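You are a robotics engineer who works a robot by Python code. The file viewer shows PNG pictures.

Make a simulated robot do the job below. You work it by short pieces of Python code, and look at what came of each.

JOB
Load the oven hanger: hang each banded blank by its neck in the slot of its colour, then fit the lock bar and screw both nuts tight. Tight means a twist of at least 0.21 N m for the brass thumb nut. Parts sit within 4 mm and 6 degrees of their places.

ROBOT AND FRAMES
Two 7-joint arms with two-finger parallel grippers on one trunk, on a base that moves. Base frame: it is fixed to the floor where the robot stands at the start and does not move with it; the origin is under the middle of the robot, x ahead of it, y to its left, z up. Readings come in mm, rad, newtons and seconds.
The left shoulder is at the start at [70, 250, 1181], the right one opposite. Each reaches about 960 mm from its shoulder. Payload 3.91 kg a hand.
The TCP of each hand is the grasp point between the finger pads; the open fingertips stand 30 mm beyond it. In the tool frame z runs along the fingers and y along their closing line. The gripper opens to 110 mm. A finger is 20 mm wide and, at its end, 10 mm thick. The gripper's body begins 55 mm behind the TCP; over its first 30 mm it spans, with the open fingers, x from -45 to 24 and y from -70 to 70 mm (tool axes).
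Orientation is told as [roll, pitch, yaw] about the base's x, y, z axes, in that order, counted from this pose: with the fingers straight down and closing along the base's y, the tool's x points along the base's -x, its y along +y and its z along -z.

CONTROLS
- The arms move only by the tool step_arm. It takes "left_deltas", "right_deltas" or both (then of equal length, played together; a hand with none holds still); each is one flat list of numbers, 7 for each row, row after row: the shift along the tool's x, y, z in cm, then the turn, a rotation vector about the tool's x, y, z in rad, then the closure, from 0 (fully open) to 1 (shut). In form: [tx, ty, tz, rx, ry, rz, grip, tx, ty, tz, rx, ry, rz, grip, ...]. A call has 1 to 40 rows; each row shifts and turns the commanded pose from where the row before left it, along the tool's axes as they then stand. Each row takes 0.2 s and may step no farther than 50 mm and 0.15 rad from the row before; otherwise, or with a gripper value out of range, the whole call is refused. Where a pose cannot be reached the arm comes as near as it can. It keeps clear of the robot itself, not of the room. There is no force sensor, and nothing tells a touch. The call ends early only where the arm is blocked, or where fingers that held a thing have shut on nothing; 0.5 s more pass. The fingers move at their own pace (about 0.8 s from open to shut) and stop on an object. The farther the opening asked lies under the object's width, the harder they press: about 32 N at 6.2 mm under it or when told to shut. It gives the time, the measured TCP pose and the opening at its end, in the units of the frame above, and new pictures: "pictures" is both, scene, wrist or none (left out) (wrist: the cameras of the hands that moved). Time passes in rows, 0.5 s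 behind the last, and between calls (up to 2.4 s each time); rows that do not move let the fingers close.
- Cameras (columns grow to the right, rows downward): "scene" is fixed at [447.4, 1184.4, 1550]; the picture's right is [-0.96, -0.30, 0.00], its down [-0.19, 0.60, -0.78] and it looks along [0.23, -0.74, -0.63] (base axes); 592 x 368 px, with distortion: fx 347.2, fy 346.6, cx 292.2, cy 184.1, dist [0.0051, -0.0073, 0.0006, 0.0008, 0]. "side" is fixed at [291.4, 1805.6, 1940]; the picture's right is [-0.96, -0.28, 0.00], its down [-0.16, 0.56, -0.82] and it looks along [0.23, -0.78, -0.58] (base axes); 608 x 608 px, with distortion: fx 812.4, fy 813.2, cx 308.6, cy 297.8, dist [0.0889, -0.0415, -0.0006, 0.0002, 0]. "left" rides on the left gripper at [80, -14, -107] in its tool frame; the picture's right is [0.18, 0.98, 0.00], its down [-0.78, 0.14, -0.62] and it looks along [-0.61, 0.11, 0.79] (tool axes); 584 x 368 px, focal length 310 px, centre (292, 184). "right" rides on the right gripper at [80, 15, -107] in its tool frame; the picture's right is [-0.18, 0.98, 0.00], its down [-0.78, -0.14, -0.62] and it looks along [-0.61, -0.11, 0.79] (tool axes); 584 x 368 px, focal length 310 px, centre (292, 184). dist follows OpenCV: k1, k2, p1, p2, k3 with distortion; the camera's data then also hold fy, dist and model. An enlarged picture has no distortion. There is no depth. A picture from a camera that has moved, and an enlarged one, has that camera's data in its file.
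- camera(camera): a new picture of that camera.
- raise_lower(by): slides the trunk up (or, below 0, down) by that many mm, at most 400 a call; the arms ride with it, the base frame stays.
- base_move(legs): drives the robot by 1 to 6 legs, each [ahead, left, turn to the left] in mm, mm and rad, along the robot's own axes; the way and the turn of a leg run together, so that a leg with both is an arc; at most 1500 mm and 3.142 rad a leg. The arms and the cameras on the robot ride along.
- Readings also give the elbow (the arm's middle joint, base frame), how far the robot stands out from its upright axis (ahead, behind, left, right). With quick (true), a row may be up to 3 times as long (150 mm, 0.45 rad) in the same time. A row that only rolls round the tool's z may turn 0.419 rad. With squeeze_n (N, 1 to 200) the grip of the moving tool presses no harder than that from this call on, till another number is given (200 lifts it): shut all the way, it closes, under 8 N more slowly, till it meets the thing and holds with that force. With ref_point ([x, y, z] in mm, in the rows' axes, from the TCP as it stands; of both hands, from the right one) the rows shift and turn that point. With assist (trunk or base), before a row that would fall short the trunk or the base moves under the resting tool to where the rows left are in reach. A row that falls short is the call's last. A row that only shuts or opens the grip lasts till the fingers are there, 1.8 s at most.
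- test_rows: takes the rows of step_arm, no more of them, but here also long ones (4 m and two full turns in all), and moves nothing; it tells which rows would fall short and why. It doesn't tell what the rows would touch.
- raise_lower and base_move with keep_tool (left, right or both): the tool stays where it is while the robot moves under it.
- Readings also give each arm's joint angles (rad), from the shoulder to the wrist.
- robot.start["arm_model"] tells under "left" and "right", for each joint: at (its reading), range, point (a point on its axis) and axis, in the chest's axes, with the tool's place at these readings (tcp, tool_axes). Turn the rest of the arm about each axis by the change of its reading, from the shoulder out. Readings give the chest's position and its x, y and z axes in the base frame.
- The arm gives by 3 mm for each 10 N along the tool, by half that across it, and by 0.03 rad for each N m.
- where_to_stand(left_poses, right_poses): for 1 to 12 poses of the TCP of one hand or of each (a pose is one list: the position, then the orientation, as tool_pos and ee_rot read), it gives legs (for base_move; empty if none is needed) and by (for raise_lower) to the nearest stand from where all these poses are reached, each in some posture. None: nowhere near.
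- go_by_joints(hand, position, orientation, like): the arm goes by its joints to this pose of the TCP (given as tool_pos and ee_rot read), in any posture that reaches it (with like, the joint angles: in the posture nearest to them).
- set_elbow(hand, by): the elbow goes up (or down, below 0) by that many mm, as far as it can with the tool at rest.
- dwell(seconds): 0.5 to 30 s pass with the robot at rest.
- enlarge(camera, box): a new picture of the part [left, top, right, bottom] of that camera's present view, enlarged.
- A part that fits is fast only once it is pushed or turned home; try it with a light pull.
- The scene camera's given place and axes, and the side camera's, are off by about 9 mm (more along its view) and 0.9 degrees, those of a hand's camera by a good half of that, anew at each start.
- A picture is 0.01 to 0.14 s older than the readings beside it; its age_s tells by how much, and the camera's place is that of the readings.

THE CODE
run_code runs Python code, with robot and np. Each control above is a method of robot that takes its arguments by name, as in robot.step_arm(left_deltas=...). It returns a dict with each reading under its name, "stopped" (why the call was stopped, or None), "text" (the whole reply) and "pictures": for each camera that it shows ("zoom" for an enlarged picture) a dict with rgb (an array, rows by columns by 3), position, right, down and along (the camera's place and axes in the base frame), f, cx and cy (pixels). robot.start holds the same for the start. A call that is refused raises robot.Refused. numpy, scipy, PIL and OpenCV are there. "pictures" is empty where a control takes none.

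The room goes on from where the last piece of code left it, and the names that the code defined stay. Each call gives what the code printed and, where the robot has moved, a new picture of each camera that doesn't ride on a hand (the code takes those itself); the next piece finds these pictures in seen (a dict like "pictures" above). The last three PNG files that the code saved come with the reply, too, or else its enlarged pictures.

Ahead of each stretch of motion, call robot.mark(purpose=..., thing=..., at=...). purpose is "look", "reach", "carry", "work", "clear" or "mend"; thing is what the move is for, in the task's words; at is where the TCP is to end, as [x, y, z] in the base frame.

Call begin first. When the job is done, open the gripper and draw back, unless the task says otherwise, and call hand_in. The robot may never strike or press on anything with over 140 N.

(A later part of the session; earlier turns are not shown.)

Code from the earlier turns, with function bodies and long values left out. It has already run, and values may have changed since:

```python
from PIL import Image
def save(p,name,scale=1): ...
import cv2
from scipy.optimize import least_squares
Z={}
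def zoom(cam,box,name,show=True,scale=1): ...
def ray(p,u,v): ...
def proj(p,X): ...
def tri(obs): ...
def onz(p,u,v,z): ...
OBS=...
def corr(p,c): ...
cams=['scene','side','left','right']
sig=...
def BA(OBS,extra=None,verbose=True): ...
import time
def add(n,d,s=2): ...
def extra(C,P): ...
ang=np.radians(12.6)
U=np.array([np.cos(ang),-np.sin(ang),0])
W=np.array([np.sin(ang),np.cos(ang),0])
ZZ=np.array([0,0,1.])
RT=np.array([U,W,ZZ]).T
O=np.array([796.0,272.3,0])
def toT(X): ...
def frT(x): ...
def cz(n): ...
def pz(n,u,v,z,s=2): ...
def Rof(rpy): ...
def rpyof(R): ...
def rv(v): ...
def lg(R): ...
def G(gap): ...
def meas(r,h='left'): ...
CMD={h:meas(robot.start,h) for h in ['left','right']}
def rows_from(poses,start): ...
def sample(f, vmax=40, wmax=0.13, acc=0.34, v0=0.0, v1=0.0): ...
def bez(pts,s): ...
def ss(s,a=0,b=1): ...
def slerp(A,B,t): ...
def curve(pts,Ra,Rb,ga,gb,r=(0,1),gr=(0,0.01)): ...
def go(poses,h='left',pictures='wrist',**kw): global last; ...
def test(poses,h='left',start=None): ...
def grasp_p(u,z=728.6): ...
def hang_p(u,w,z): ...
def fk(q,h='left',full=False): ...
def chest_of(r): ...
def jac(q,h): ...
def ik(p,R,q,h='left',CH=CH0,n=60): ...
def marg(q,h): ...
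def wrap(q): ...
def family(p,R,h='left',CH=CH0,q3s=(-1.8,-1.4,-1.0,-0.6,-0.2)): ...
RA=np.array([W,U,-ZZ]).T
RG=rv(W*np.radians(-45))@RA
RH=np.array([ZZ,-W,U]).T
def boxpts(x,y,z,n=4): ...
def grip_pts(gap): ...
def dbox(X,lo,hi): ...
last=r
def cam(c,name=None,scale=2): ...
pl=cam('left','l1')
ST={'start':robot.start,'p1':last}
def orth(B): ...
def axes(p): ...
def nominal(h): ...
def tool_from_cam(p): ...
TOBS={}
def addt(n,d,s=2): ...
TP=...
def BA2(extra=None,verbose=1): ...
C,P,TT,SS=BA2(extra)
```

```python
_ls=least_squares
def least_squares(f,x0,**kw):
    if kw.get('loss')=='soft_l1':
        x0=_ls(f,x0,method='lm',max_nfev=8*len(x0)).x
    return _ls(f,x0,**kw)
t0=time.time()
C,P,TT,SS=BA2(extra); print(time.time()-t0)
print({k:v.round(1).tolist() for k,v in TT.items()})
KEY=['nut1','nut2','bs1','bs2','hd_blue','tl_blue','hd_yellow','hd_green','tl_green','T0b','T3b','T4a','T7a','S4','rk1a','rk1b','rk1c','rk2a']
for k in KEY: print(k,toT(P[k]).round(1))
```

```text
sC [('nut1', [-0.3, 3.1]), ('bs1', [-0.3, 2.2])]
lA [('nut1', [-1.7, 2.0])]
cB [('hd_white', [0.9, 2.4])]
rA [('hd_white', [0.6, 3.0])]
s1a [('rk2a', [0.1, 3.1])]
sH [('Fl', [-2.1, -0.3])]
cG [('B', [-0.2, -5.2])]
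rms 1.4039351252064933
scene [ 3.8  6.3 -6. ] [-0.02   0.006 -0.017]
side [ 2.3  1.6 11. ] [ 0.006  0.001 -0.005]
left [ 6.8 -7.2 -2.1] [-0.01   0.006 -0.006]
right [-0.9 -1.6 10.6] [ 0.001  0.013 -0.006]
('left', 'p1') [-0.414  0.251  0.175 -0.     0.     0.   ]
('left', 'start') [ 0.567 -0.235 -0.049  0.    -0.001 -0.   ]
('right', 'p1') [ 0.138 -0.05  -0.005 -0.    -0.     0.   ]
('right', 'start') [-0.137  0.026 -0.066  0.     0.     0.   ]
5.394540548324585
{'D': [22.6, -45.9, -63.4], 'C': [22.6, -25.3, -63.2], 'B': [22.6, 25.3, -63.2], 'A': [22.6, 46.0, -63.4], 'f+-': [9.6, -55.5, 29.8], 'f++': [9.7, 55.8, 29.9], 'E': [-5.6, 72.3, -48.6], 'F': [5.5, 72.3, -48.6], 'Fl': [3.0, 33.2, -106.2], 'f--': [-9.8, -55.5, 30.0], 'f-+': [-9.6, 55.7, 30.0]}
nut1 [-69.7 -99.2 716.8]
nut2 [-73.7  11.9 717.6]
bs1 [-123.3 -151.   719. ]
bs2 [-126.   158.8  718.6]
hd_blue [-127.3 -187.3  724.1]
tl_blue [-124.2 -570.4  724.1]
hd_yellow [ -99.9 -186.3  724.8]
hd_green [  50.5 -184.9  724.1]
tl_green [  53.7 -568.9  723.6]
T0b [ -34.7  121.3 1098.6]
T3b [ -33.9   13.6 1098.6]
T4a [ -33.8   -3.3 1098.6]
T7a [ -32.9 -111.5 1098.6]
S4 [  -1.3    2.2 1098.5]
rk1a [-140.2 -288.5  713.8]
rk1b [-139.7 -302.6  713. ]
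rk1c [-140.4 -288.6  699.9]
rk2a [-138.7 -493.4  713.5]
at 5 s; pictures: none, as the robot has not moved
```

```python
sig={'scene':[9,9,14,.016,.016,.016],'side':[9,9,14,.016,.016,.016],'left':[5,5,8,.009,.009,.009],'right':[5,5,8,.009,.009,.009]}
TOBS['Fl2']=TOBS['Fl']; TP['Fl2']=TP['Fl']; TOBS['Fl']=[]
TOBS['B']=[o for o in TOBS['B'] if o[0]!='cG']
OBS['nut1']=[o for o in OBS['nut1'] if o[0]!='sC']; OBS['hd_white']=[o for o in OBS['hd_white'] if o[0]!='rA']
OBS['bs1']=[o for o in OBS['bs1'] if o[0]!='sC']
add('sF',dict(nut1=(541.5,367),nut2=(236,732),bs1=(967.5,294),h1=(843.5,440.5),h2=(745,556),h4=(541.5,796),h6=(327.5,1049),h7=(216,1181)))
for k in ['f+-','f++','f--','f-+']: TP[k]=(np.sign(TP[k][0])*[9.7,55.5,29.8],.3)
C,P,TT,SS=BA2(extra)
def reframe():
    global U,W,RT,O,ang
    ks=[k for k in P if k[0]=='T' and not k.endswith('_') and k not in('T0a','T7b')]
    X=np.array([P[k] for k in ks]); m=X.mean(0); d=np.linalg.svd((X-m)[:,:2])[2][0]; d*=np.sign(d[1])
    ang=np.arctan2(d[0],d[1]); U=np.array([np.cos(ang),-np.sin(ang),0]);W=np.array([np.sin(ang),np.cos(ang),0]); RT=np.array([U,W,ZZ]).T
    O=m*[1,1,0]+U*30; print('frame',np.degrees(ang),O,'plate z',m[2])
reframe()
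print({k:v.round(1).tolist() for k,v in TT.items()})
for k in KEY+['studLt','studRt','T1a_','seamL']: print(k,toT(P[k]).round(1))
def cz(n):
    p=Z[n] if isinstance(n,str) else n
    if (p['cam'],p.get('st')) in SS:
        tp,tR=SS[p['cam'],p['st']]; mp,mB=nominal(p['cam']); p=dict(p); p['position']=tp+tR@mp; p['right'],p['down'],p['along']=(tR@mB).T
    return corr(p,C[p['cam']])
COL=['blue','yellow','purple','white','red','orange','green']
from PIL import ImageDraw
def overlay(n,lines=(),pts=(),name=None,scale=2):
    p=cz(n); im=Image.fromarray(p['rgb']); im=im.resize((im.width*scale,im.height*scale),Image.LANCZOS); d=ImageDraw.Draw(im)
    for L in lines:
        q=proj(p,np.array(L))*scale; d.line([tuple(x) for x in q],fill=(0,255,0),width=1)
    for X in pts:
        x,y=proj(p,X)*scale; d.line([x-6,y,x+6,y],fill=(255,0,255)); d.line([x,y-6,x,y+6],fill=(255,0,255))
    im.save((name or n+'_o')+'.png')
LN=[[P['hd_'+c]*.8+P['tl_'+c]*.2,P['tl_'+c]] for c in COL]
overlay('l1b',LN); overlay('l1a',LN)
```

```text
cC [('nut1', [1.3, -2.1])]
lA [('nut1', [-3.0, 1.6])]
s1a [('rk2a', [0.1, 3.1])]
rms 0.5314265949485005
scene [ 3.   7.1 -6.3] [-0.019  0.007 -0.015]
side [ 1.2  2.5 10.1] [ 0.006  0.001 -0.004]
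left [ 6.9 -7.4 -2.4] [-0.012  0.005 -0.006]
right [-0.4 -0.5  9.8] [ 0.003  0.012 -0.005]
('left', 'p1') [-0.54   0.178  0.16  -0.    -0.     0.001]
('left', 'start') [ 0.559 -0.18  -0.112  0.    -0.001 -0.   ]
('right', 'p1') [ 0.042 -0.042  0.04  -0.    -0.    -0.   ]
('right', 'start') [-0.032  0.036 -0.063  0.     0.     0.   ]
frame 12.218265982632122 [793.346 278.199   0.   ] plate z 1098.8565918301201
{'D': [22.9, -46.0, -63.6], 'C': [22.9, -25.3, -63.5], 'B': [22.9, 25.2, -63.5], 'A': [22.9, 46.0, -63.6], 'f+-': [9.6, -55.6, 29.7], 'f++': [9.7, 55.9, 29.8], 'E': [-5.6, 72.6, -48.9], 'F': [5.6, 72.6, -48.9], 'Fl': [-0.0, 32.0, -108.0], 'f--': [-9.7, -55.5, 29.8], 'f-+': [-9.6, 55.7, 29.8], 'Fl2': [3.8, 33.3, -106.4]}
nut1 [ -66.4 -104.3  717.4]
nut2 [-69.4   7.2 717.8]
bs1 [-120.4 -155.3  719.1]
bs2 [-120.6  154.6  718.8]
hd_blue [-124.7 -191.6  724.3]
tl_blue [-124.6 -575.2  724.2]
hd_yellow [ -97.3 -190.9  725. ]
hd_green [  53.1 -190.5  724.5]
tl_green [  53.4 -575.1  723.8]
T0b [ -29.9  116.3 1098.9]
T3b [ -30.     8.5 1098.8]
T4a [ -30.    -8.4 1098.8]
T7a [ -29.9 -116.7 1098.8]
S4 [   2.6   -3.2 1098.8]
rk1a [-138.4 -292.8  713.9]
rk1b [-138.  -307.   713.1]
rk1c [-138.5 -292.9  699.9]
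rk2a [-138.3 -498.3  713.4]
studLt [  -0.7  155.8 1127.5]
studRt [   1.2 -157.1 1125.9]
T1a_ [ -30.3   99.7 1093.5]
seamL [   3.2  174.9 1098.8]
at 5 s; pictures: l1b_o.png, l1a_o.png
```

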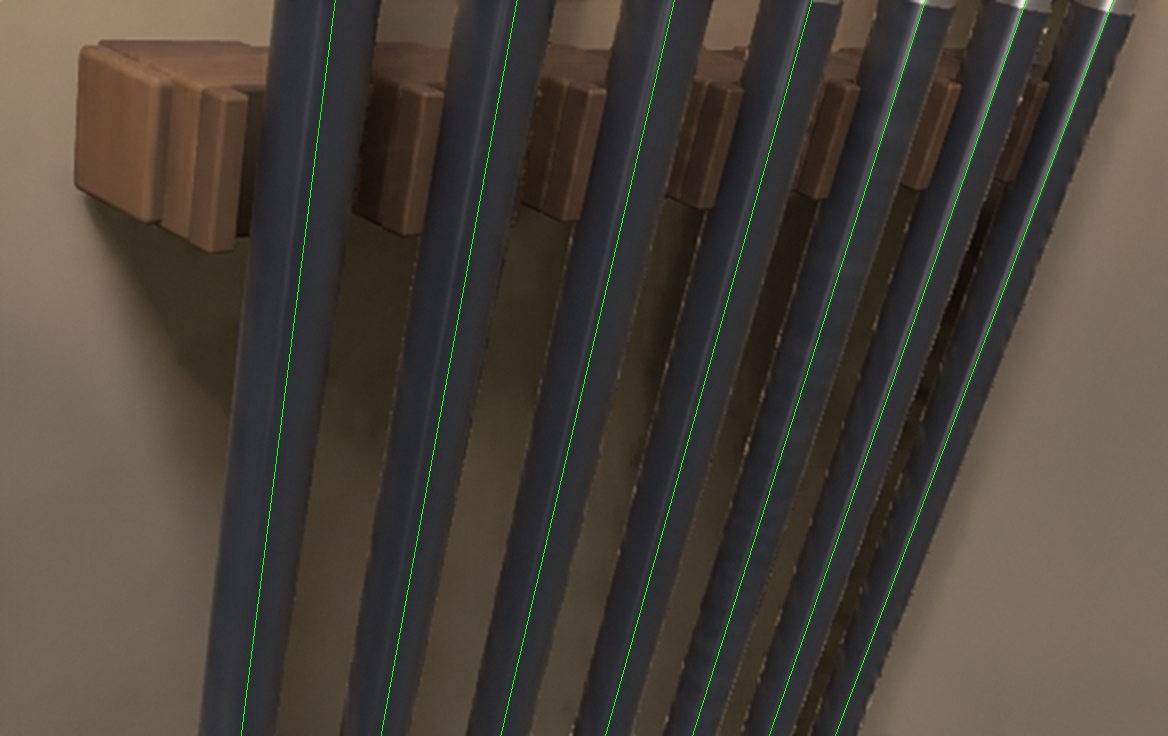

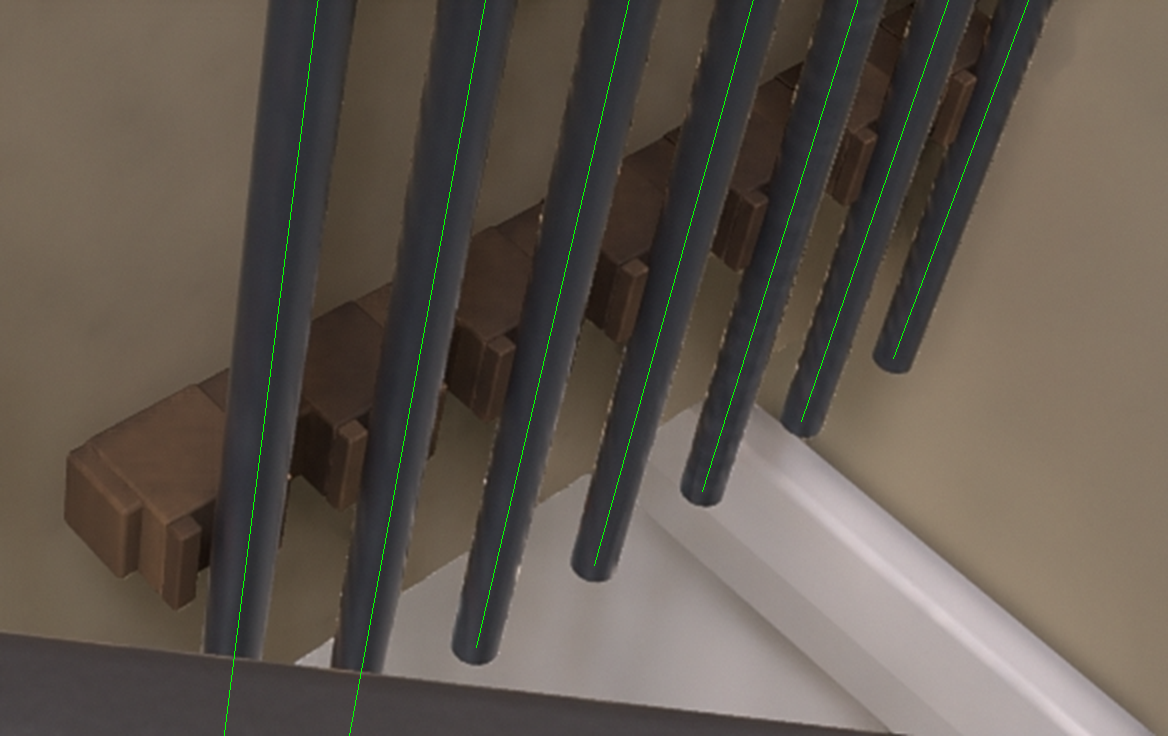

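```python
def setR():
    global RA,RG,RH
    RA=np.array([W,U,-ZZ]).T; RG=rv(W*np.radians(-45))@RA; RH=np.array([ZZ,-W,U]).T
setR(); DZ=21.; WG=-335.
def blank_p(c):
    a,b=toT(P['hd_'+c]),toT(P['tl_'+c]); s=143.8/np.linalg.norm(b-a); x=a+(b-a)*s
    return frT([x[0]-0.3,x[1],724.6])-RG[:,2]*DZ
gp=blank_p('blue'); p0,Rc=CMD['left']
poses=sample(curve([p0,gp-RG[:,2]*45,gp-RG[:,2]*25,gp],Rc,RG,G(20),G(20)),vmax=11)
r=go(poses); ST['g1']=r
CUR='g1'
_zoom=zoom
def zoom(cam_,box,name,show=True,scale=2):
    p=_zoom(cam_,box,name,show,scale); p['st']=CUR; return p
def zoom_at(c,X,half,name,show=True,scale=2):
    base={'scene':Z['c0'],'side':Z['s0']}.get(c) or cam(c)
    u,v=proj(corr(base,C[c]),X); H,Wd=base['rgb'].shape[:2]; hv=half*H/Wd
    u=np.clip(u,half,Wd-half); v=np.clip(v,hv,H-hv)
    return zoom(c,[u-half,v-hv,u+half,v+hv],name,show,scale)
cam('left','l2')
zoom_at('side',gp,45,'s2',scale=1.5)
```

```text
t 7.9 rows 11 stopped None | T [-139.5 -336.4  739.7] err [ 0.3 -1.   0.3] [ 0.002  0.002 -0.003] gap 19.7 q [0.782, 0.332, -1.428, 1.677, 0.077, -1.199, -0.309] chest [4.5, -0.5, 1182.4]
at 8 s; pictures: scene, side, l2.png, s2.png
```

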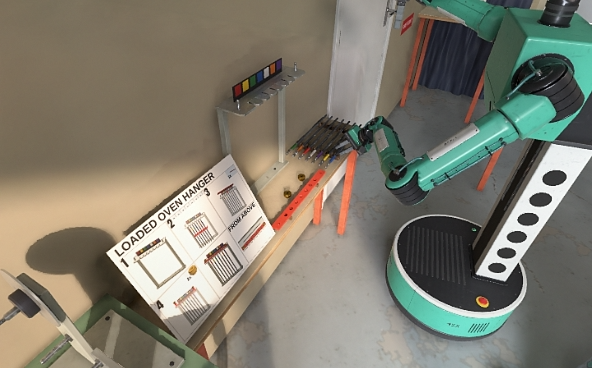

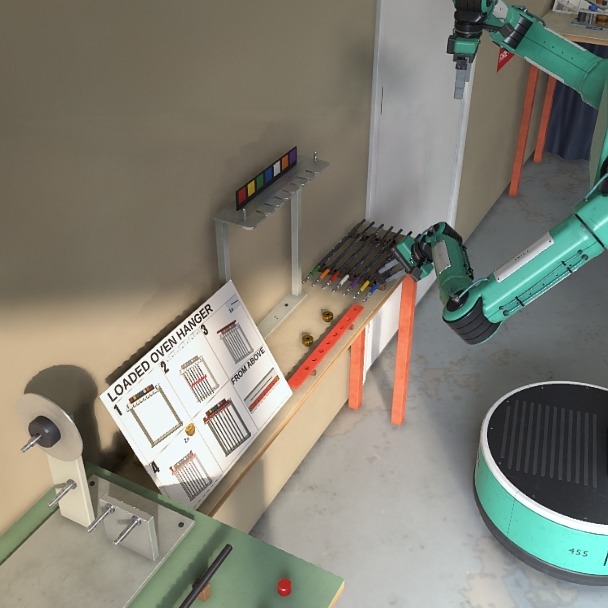

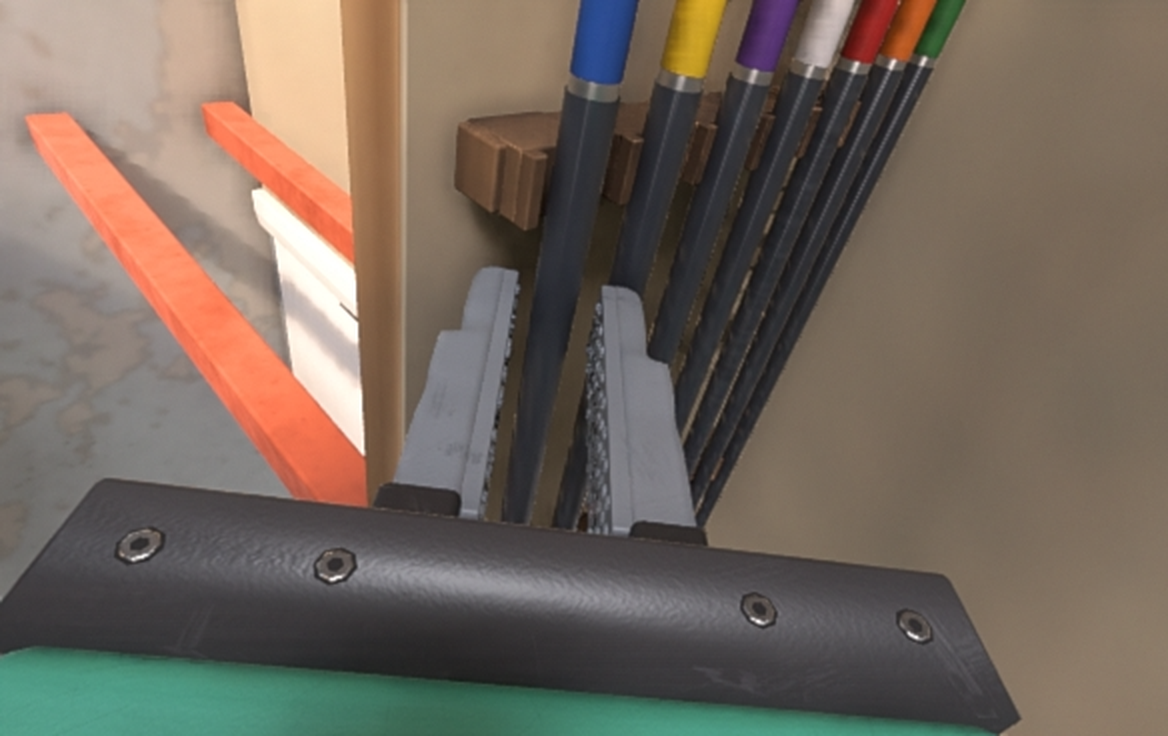

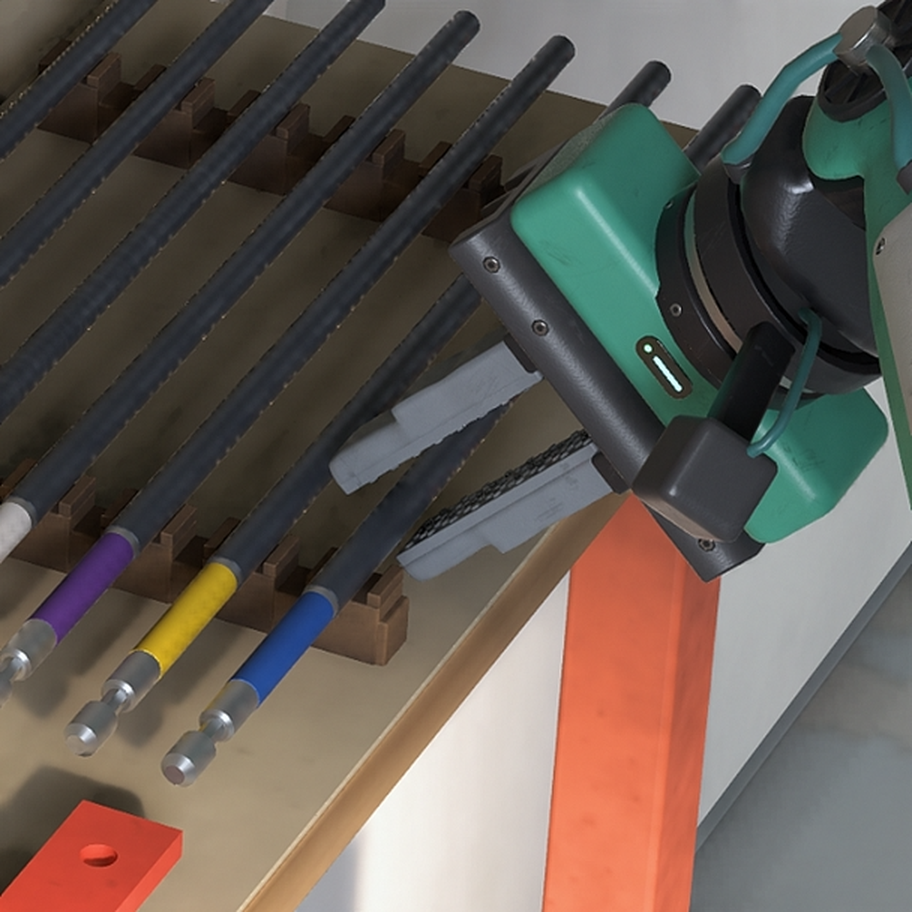

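```python
Z['l2']['st']='g1'
addt('s2',dict(A=(491,264),B=(540,327),D=(707,545)),1.5)
add('l2',dict(rk1a=(501,149),rk1b=(493,213),rk1c=(458,125)))
add('s2',dict(hd_blue=(174.5,774),hd_yellow=(78,744)),1.5)
C,P,TT,SS=BA2(extra); reframe(); setR()
for k in KEY: print(k,toT(P[k]).round(1))
tp,tR=SS['left','g1']
print('blank in tool',tR.T@(P['hd_blue']-tp),tR.T@(P['tl_blue']-tp))
zoom('left',[180,10,400,190],'l2a',show=False)
overlay('l2a',[[tp+tR@[x,0,21] for x in(75,-60)]],[tp+tR@[x,0,15.5] for x in (50,55,60)])
```

```text
cC [('nut1', [1.3, -2.2])]
lA [('nut1', [-3.1, 1.6])]
cB [('hd_yellow', [-0.3, 2.3]), ('hd_blue', [-1.3, 2.3])]
s2 [('hd_yellow', [-0.3, -4.0]), ('hd_blue', [0.8, -2.4])]
s1a [('rk2a', [0.1, 3.2])]
rms 0.5761585059643594
scene [ 3.   7.  -5.9] [-0.019  0.007 -0.016]
side [ 1.1  2.5 10.9] [ 0.006  0.002 -0.004]
left [ 6.9 -7.4 -2.4] [-0.012  0.005 -0.006]
right [-0.7 -0.   9.7] [ 0.003  0.012 -0.005]
('left', 'g1') [ 0.03   0.344 -0.082  0.    -0.    -0.   ]
('left', 'p1') [-0.597 -0.068  0.238 -0.    -0.     0.001]
('left', 'start') [ 0.505 -0.238 -0.095  0.    -0.    -0.   ]
('right', 'p1') [ 0.077 -0.069  0.033 -0.    -0.    -0.   ]
('right', 'start') [-0.063  0.059 -0.052  0.     0.     0.   ]
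frame 12.199756180506837 [793.265 278.149   0.   ] plate z 1098.8552749606222
nut1 [ -66.6 -104.3  717.6]
nut2 [-69.5   7.2 718. ]
bs1 [-120.5 -155.3  719.3]
bs2 [-120.7  154.6  719. ]
hd_blue [-124.7 -191.4  723.9]
tl_blue [-124.7 -575.2  724.3]
hd_yellow [ -97.5 -190.8  724.8]
hd_green [  52.9 -190.5  724.7]
tl_green [  53.2 -575.1  723.9]
T0b [ -29.9  116.3 1098.9]
T3b [ -30.     8.5 1098.8]
T4a [ -30.    -8.4 1098.8]
T7a [ -29.9 -116.7 1098.8]
S4 [   2.6   -3.1 1098.8]
rk1a [-138.5 -292.9  714. ]
rk1b [-138.2 -307.1  713.2]
rk1c [-138.7 -293.   700.1]
rk2a [-138.4 -498.4  713.5]
blank in tool [144.625  -0.927  21.865] [-239.258    1.024   21.653]
at 8 s; pictures: l2a_o.png
```

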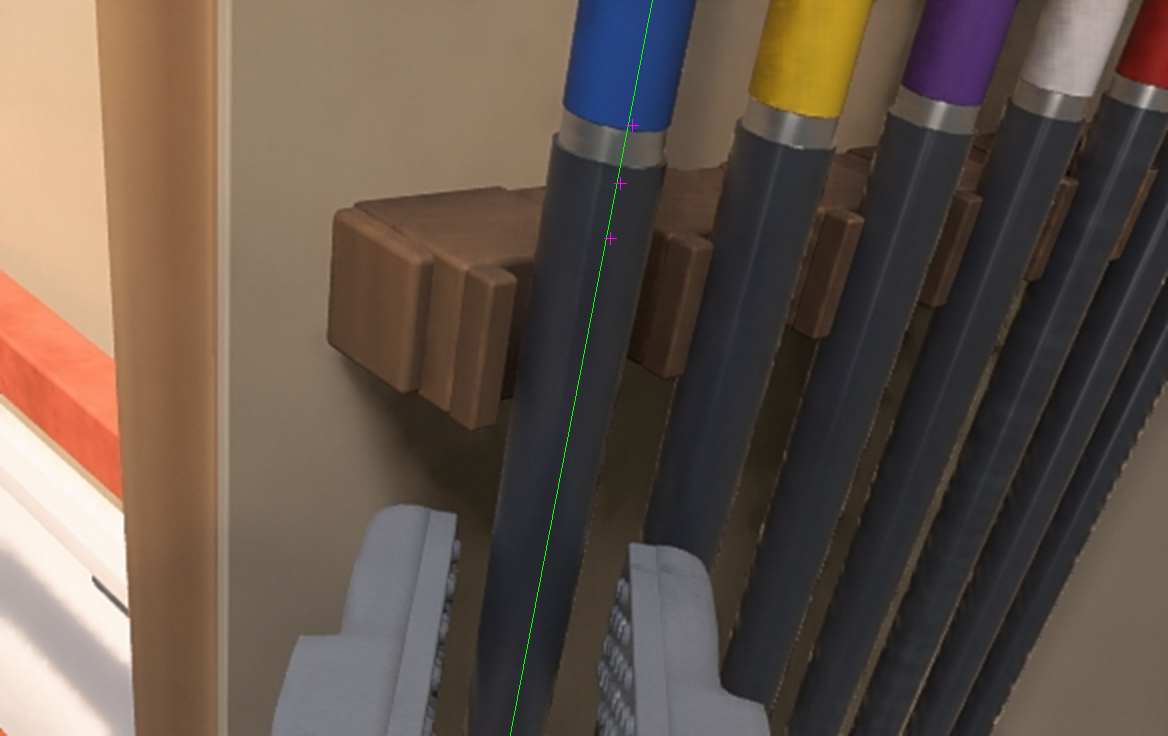

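```python
SLOT=dict(zip(['red','yellow','green','blue','white','orange','purple'],[108,72,36,0,-36,-72,-108]))
OBST={'plate':([-30,-175,1093],[66,175,1099]),'studs':([-5,-160,1099],[5,160,1128]),'board':([34,-128,1099],[39,128,1145]),'postR':([43,-172,700],[66,-148,1095]),'postL':([43,148,700],[66,172,1095]),'foot':([30,-176,700],[76,176,709]),'wall':([84,-3000,0],[200,3000,3000]),'table':([-149,-592,670],[84,700,700]),'sheetlo':([-128,184,700],[25,620,840]),'sheethi':([-55,184,840],[25,620,967]),'bar':([-135,-176,700],[-106,176,719.5]),'nuts':([-85,-119,700],[-52,22,718])}
ZH=970.
def blank_path(g0,g1,gap,rev=False):
    # g0: grip point on the rack, g1: grip point before the slot (table frame)
    um=-115
    pts=[g0,g0+[0,0,110],np.array([um,g0[1]+10,980]),np.array([um,g1[1]-20,1020]),np.array([um+15,g1[1],g1[2]]),g1]
    def f(s):
        R=slerp(RG,RH,ss(s,0.06,0.9)); return frT(bez(pts,s))-R[:,2]*DZ,R,gap
    return f
def check(f,c,held=True,gap=20):
    i=COL.index(c); ob=dict(OBST)
    for k in COL[i+1:]: u=toT(P['hd_'+k])[0]; ob['lying_'+k]=([u-5.5,-576,719],[u+5.5,-190,730])
    for k in COL[:i]: ob['hung_'+k]=([-6,SLOT[k]-6,728],[6,SLOT[k]+6,1114])
    D={}
    for s in np.linspace(0.04,0.97,60):
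        p,R,_=f(s); X=grip_pts(gap); X=toT(p+X@R.T); Bk=toT(p+np.array([[x,0,DZ] for x in np.linspace(-235,141,60)])@R.T)
        for k in ob:
            d=dbox(X,*ob[k])
            if held: d=min(d,dbox(Bk,*ob[k])-5.5)
            if d<D.get(k,(25,))[0]: D[k]=(round(d),round(float(s),2))
    return D
for c in COL:
    g0=toT(blank_p(c)+RG[:,2]*DZ); f=blank_path(g0,np.array([-46,SLOT[c],ZH]),1.0)
    print(c,len(sample(f)),check(f,c))
f=blank_path(toT(CMD['left'][0]+CMD['left'][1][:,2]*DZ),np.array([-46,0,ZH]),1.0)
test(sample(f))
```

```text
blue 19 {'table': (24, 0.04), 'lying_yellow': (20, 0.04), 'bar': (23, 0.77), 'nuts': (12, 0.97), 'plate': (18, 0.97)}
yellow 19 {'table': (24, 0.04), 'lying_purple': (21, 0.04), 'bar': (23, 0.77), 'nuts': (24, 0.8), 'plate': (18, 0.97)}
purple 19 {'table': (24, 0.04), 'lying_white': (21, 0.04), 'bar': (23, 0.77), 'nuts': (12, 0.97), 'plate': (18, 0.97)}
white 19 {'table': (24, 0.04), 'lying_red': (22, 0.04), 'bar': (24, 0.78), 'nuts': (12, 0.97), 'plate': (18, 0.97)}
red 19 {'table': (24, 0.04), 'lying_orange': (22, 0.04), 'bar': (24, 0.78), 'plate': (18, 0.97)}
orange 19 {'table': (24, 0.04), 'lying_green': (22, 0.04), 'bar': (24, 0.78), 'nuts': (12, 0.97), 'plate': (18, 0.97)}
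green 20 {'postR': (12, 0.12), 'wall': (10, 0.04), 'table': (24, 0.04), 'hung_purple': (13, 0.34), 'bar': (24, 0.78), 'nuts': (17, 0.97), 'plate': (18, 0.97)}
every row is in reach
at 8 s; pictures: scene, side
```

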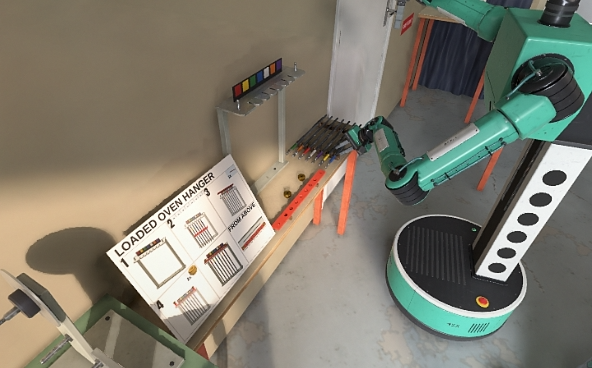

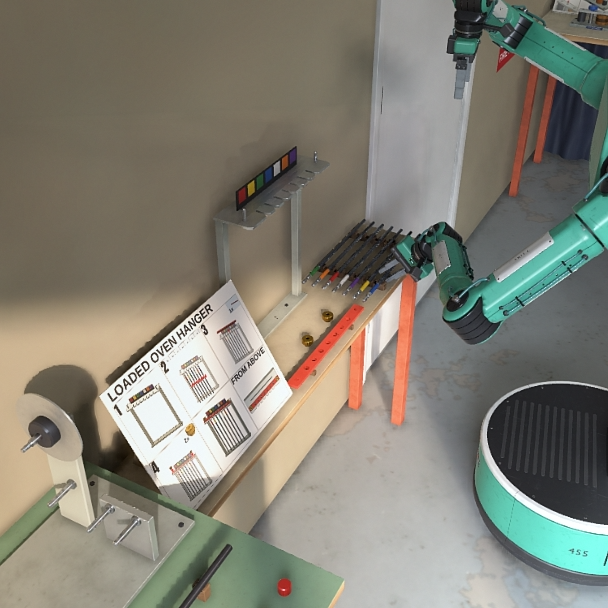

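```python
poses=sample(f,vmax=36,wmax=0.12,acc=0.25)
r=go([(CMD['left'][0],CMD['left'][1],1.0)],pictures='none')
robot.mark(purpose='carry',thing='blue banded blank',at=(frT([0,0,ZH])-RH[:,2]*DZ).tolist())
r=go(poses[:4]); CUR='lift1'; ST[CUR]=r
def tool_now():
    a=meas(last); b=tool_from_cam(cam('left')); return (a[0]+b[0])/2,slerp(a[1],b[1],.5)
p=zoom('left',[130,10,450,262],'l3',show=False); tp,tR=tool_from_cam(p)
overlay('l3',[[tp+tR@[x,0,21] for x in(75,-60)]],[tp+tR@[x,0,15.5] for x in (50,55,60)])
zoom_at('side',tp-W*40,70,'s3',show=False); tp,tR=tool_now()
overlay('s3',[[tp+tR@[x,0,21.5] for x in(145,-239)]],[tp+tR@[x,0,21.5] for x in (145,-239)])
```

```text
t 8.5 rows 1 stopped None | T [-140.1 -336.2  739.5] err [-0.2 -0.9  0.1] [ 0.001  0.003 -0.002] gap 9.7 q [0.78, 0.332, -1.428, 1.677, 0.079, -1.199, -0.309] chest [4.6, -0.4, 1182.3]
t 9.9 rows 4 stopped None | T [-139.3 -330.2  812.2] err [-0.6 -0.8  0.9] [ 0.     0.002 -0.004] gap 9.7 q [0.871, 0.36, -1.395, 1.815, 0.169, -1.335, -0.363] chest [4.2, -2.0, 1181.0]
at 10 s; pictures: scene, side, l3_o.png, s3_o.png
```

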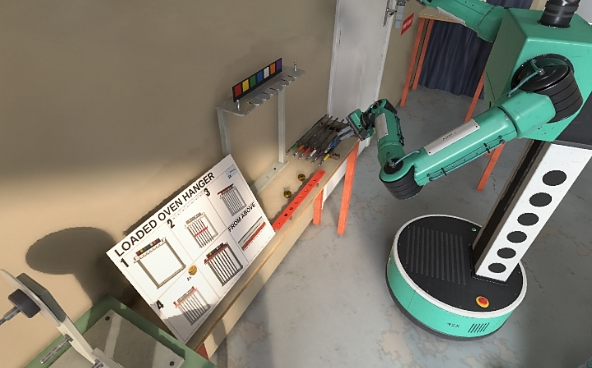

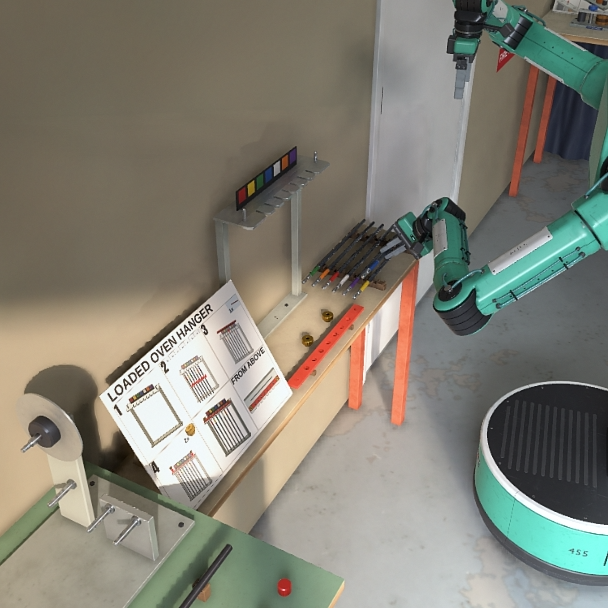

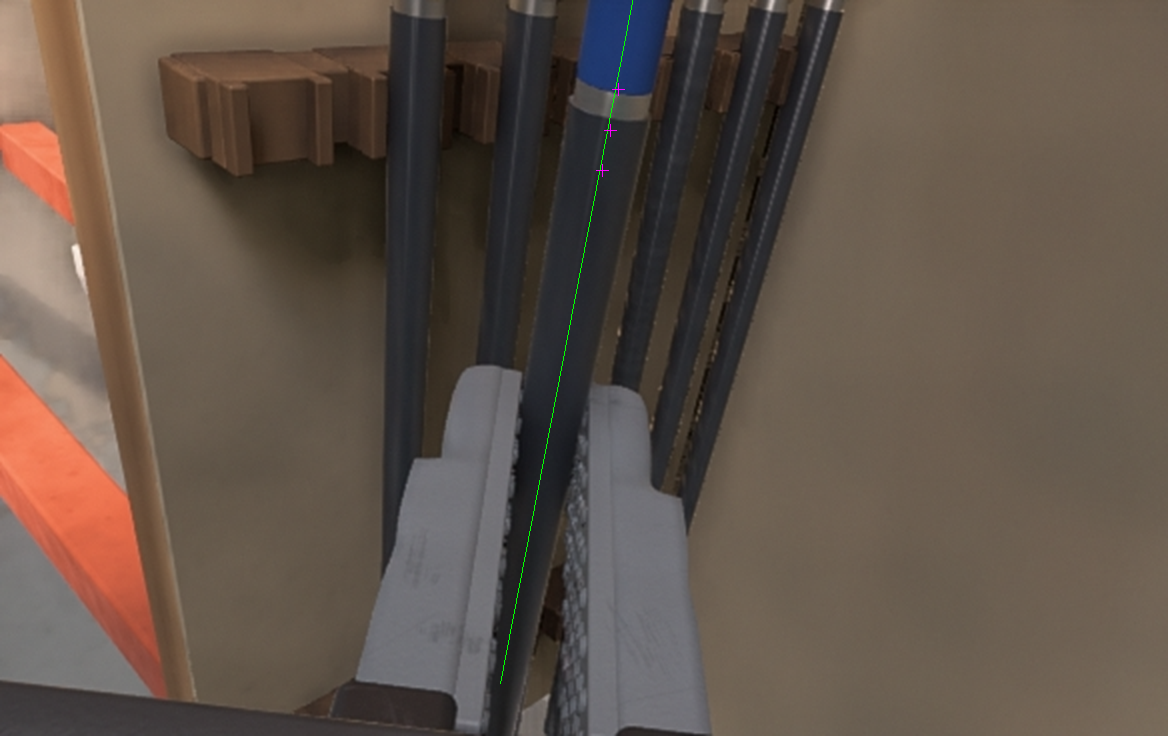

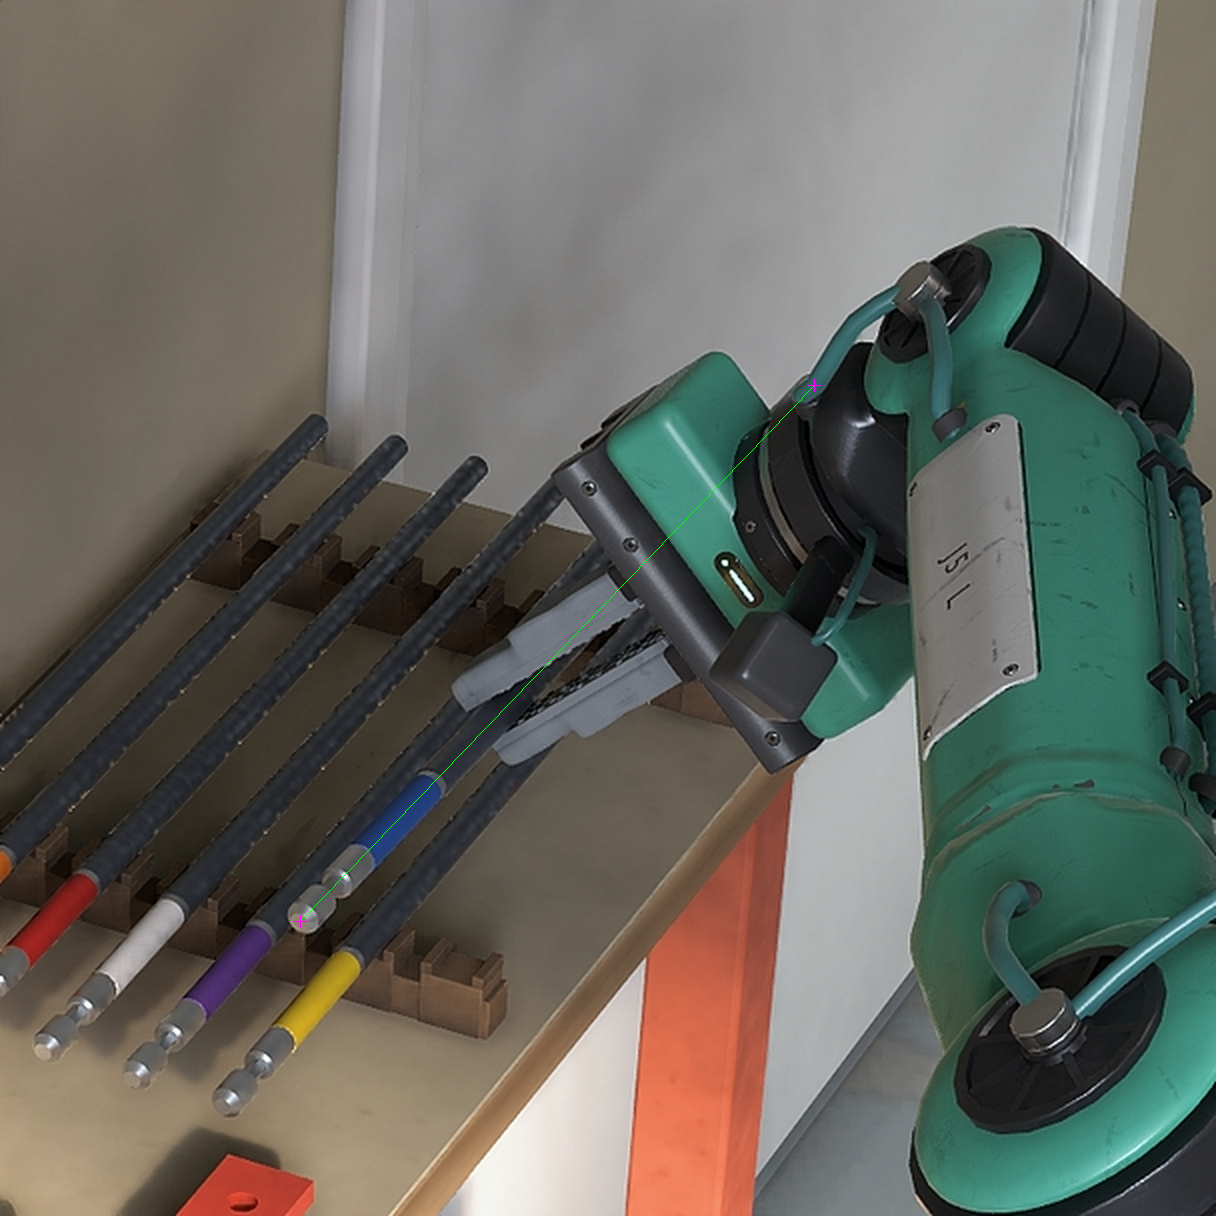

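```python
addt('s3',dict(A=(589,488),B=(630,545),D=(772,738)))
r=go(poses[4:]); CUR='pre1'; ST[CUR]=r
tp,tR=tool_now(); nk=tp+tR@[126,0,21.5]
print('neck',toT(nk))
cam('left','l4')
zoom_at('side',nk,42,'s4',show=False); zoom_at('scene',nk,32,'c4',show=False)
for n in('s4','c4'): overlay(n,[],[tp+tR@[x,0,21.5] for x in (145,131,121)]+[P['T3b'],P['T4a']])
zoom_at('side',tp-tR[:,2]*40,60,'s4g')
```

```text
t 14.5 rows 18 stopped None | T [-67.2  -1.6 969.7] err [-0.2 -1.6 -0.3] [-0.006  0.004  0.002] gap 9.7 q [1.264, 0.993, -1.717, 1.772, -0.71, -0.709, -0.998] chest [4.3, 0.8, 1181.4]
neck [ -45.38    -0.872 1095.616]
at 15 s; pictures: scene, side, s4_o.png, c4_o.png, s4g.png
```

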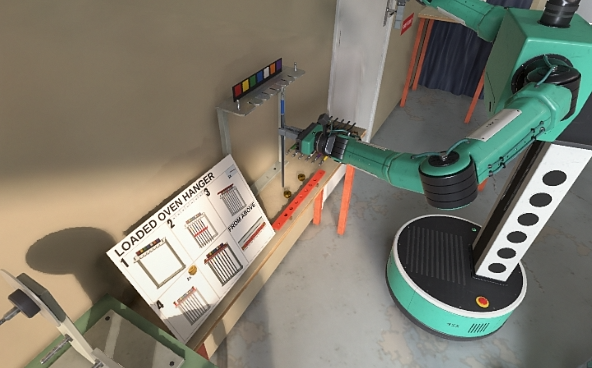

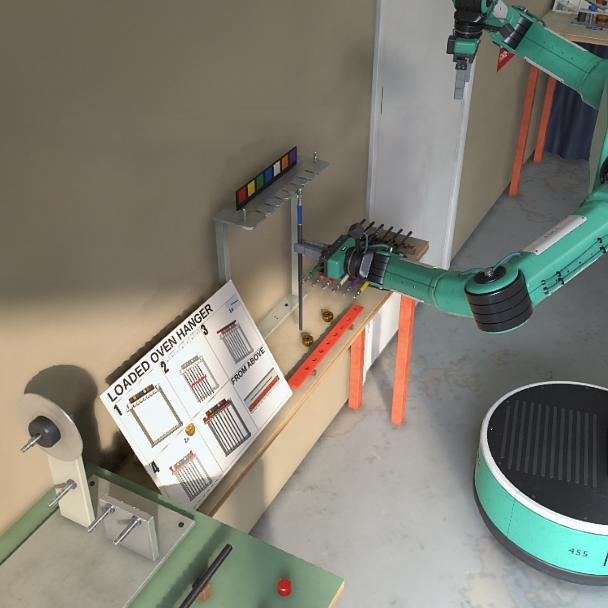

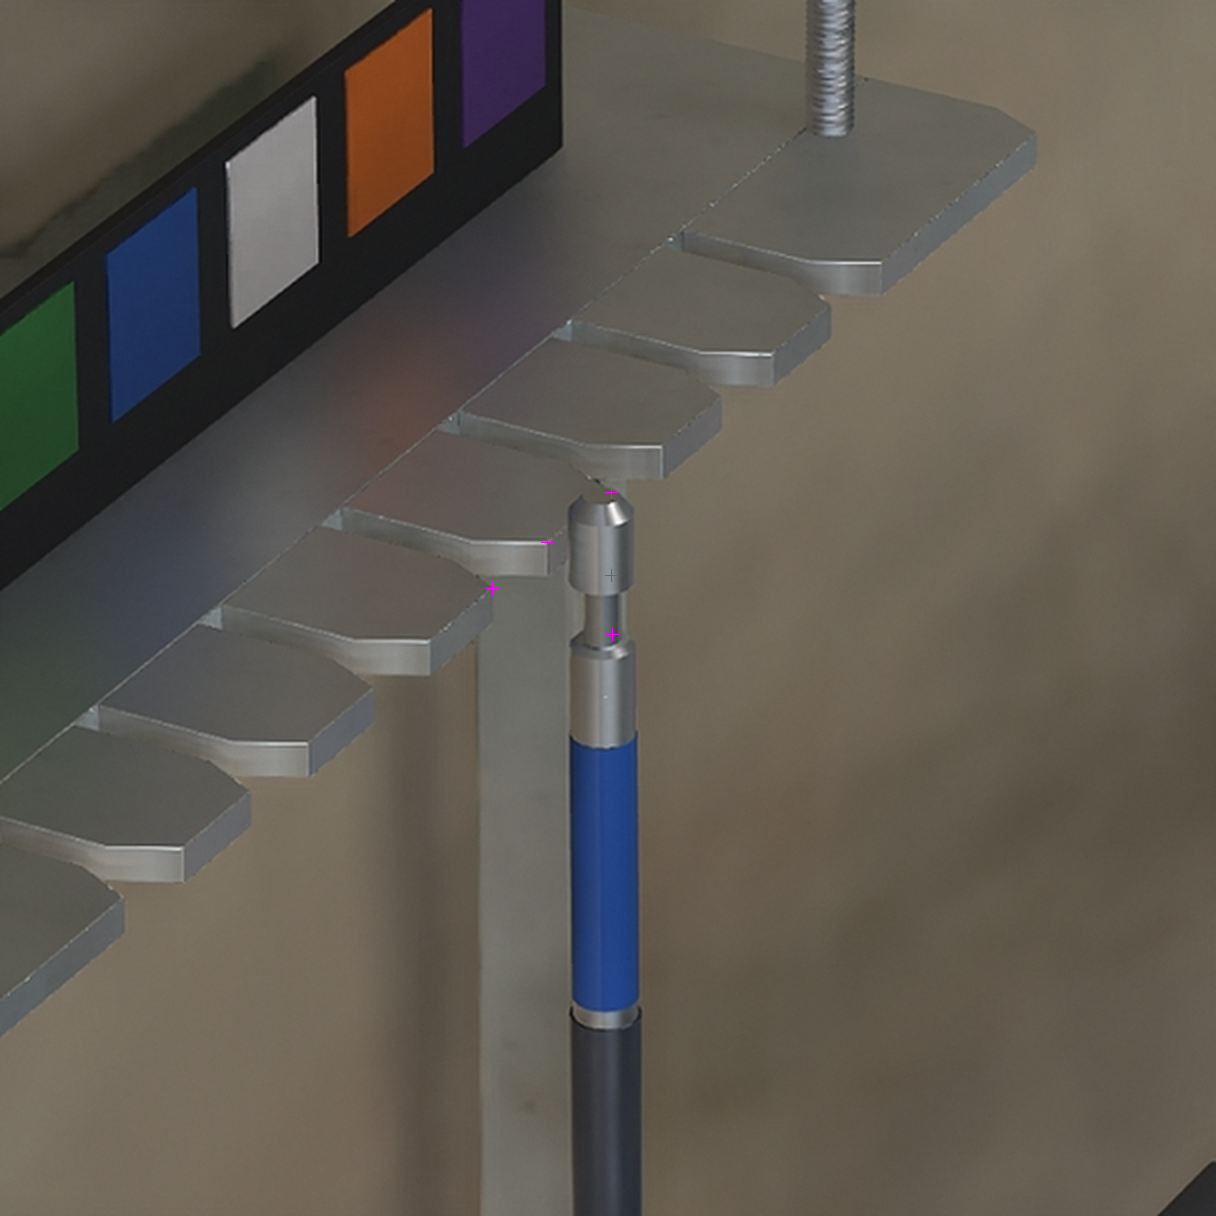

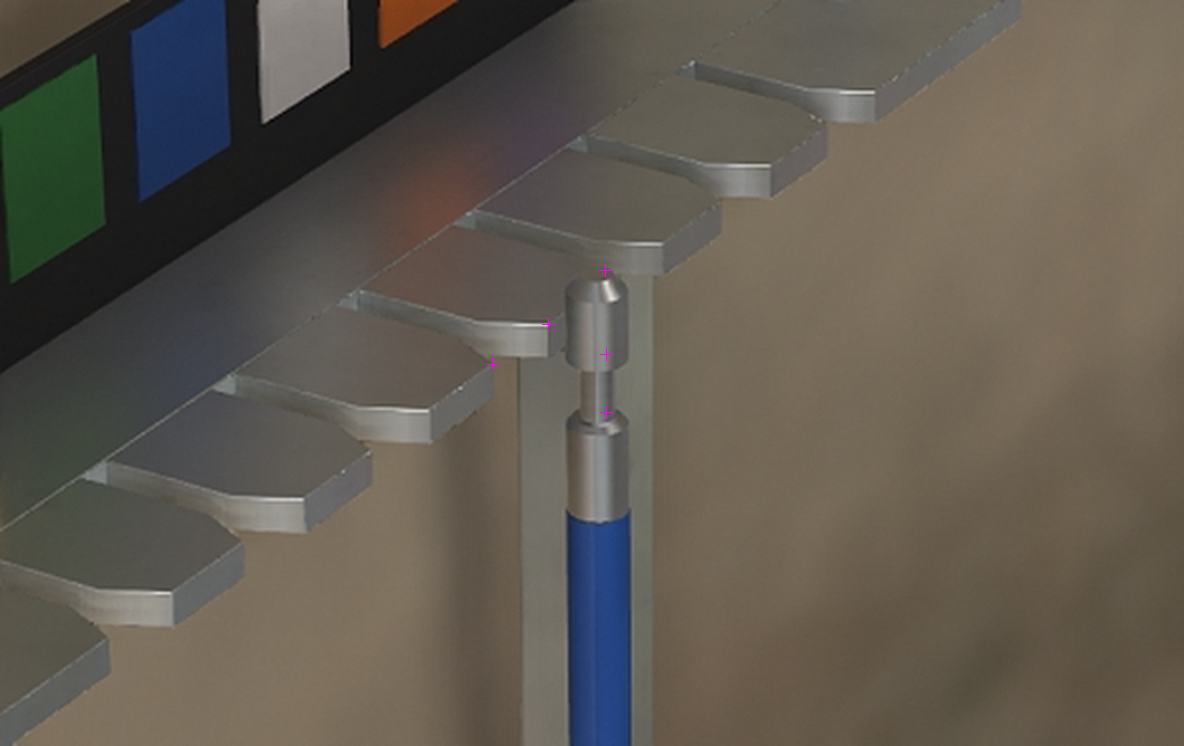

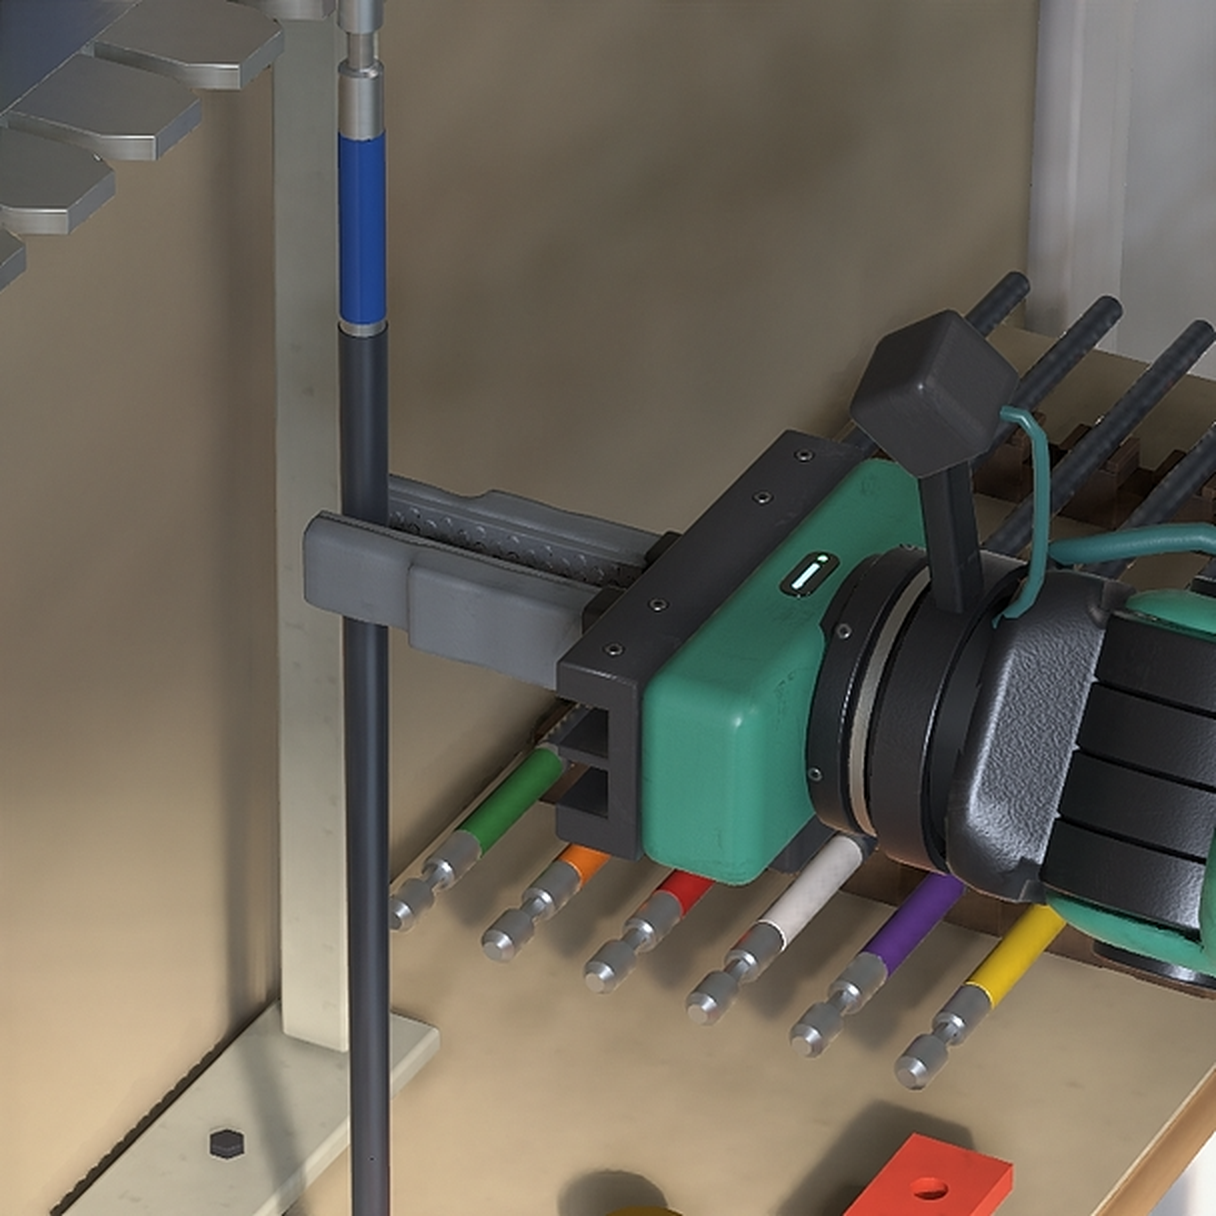

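```python
addt('s4g',dict(A=(803,455),B=(762,497),C=(658,604),D=(613,650)))
zoom_at('scene',tp-tR[:,2]*40,50,'c4g')
zoom_at('left',P['bolt1'],60,'l4a');zoom_at('left',P['bolt2'],60,'l4b')
```

```text
at 15 s; pictures: c4g.png, l4a.png, l4b.png
```

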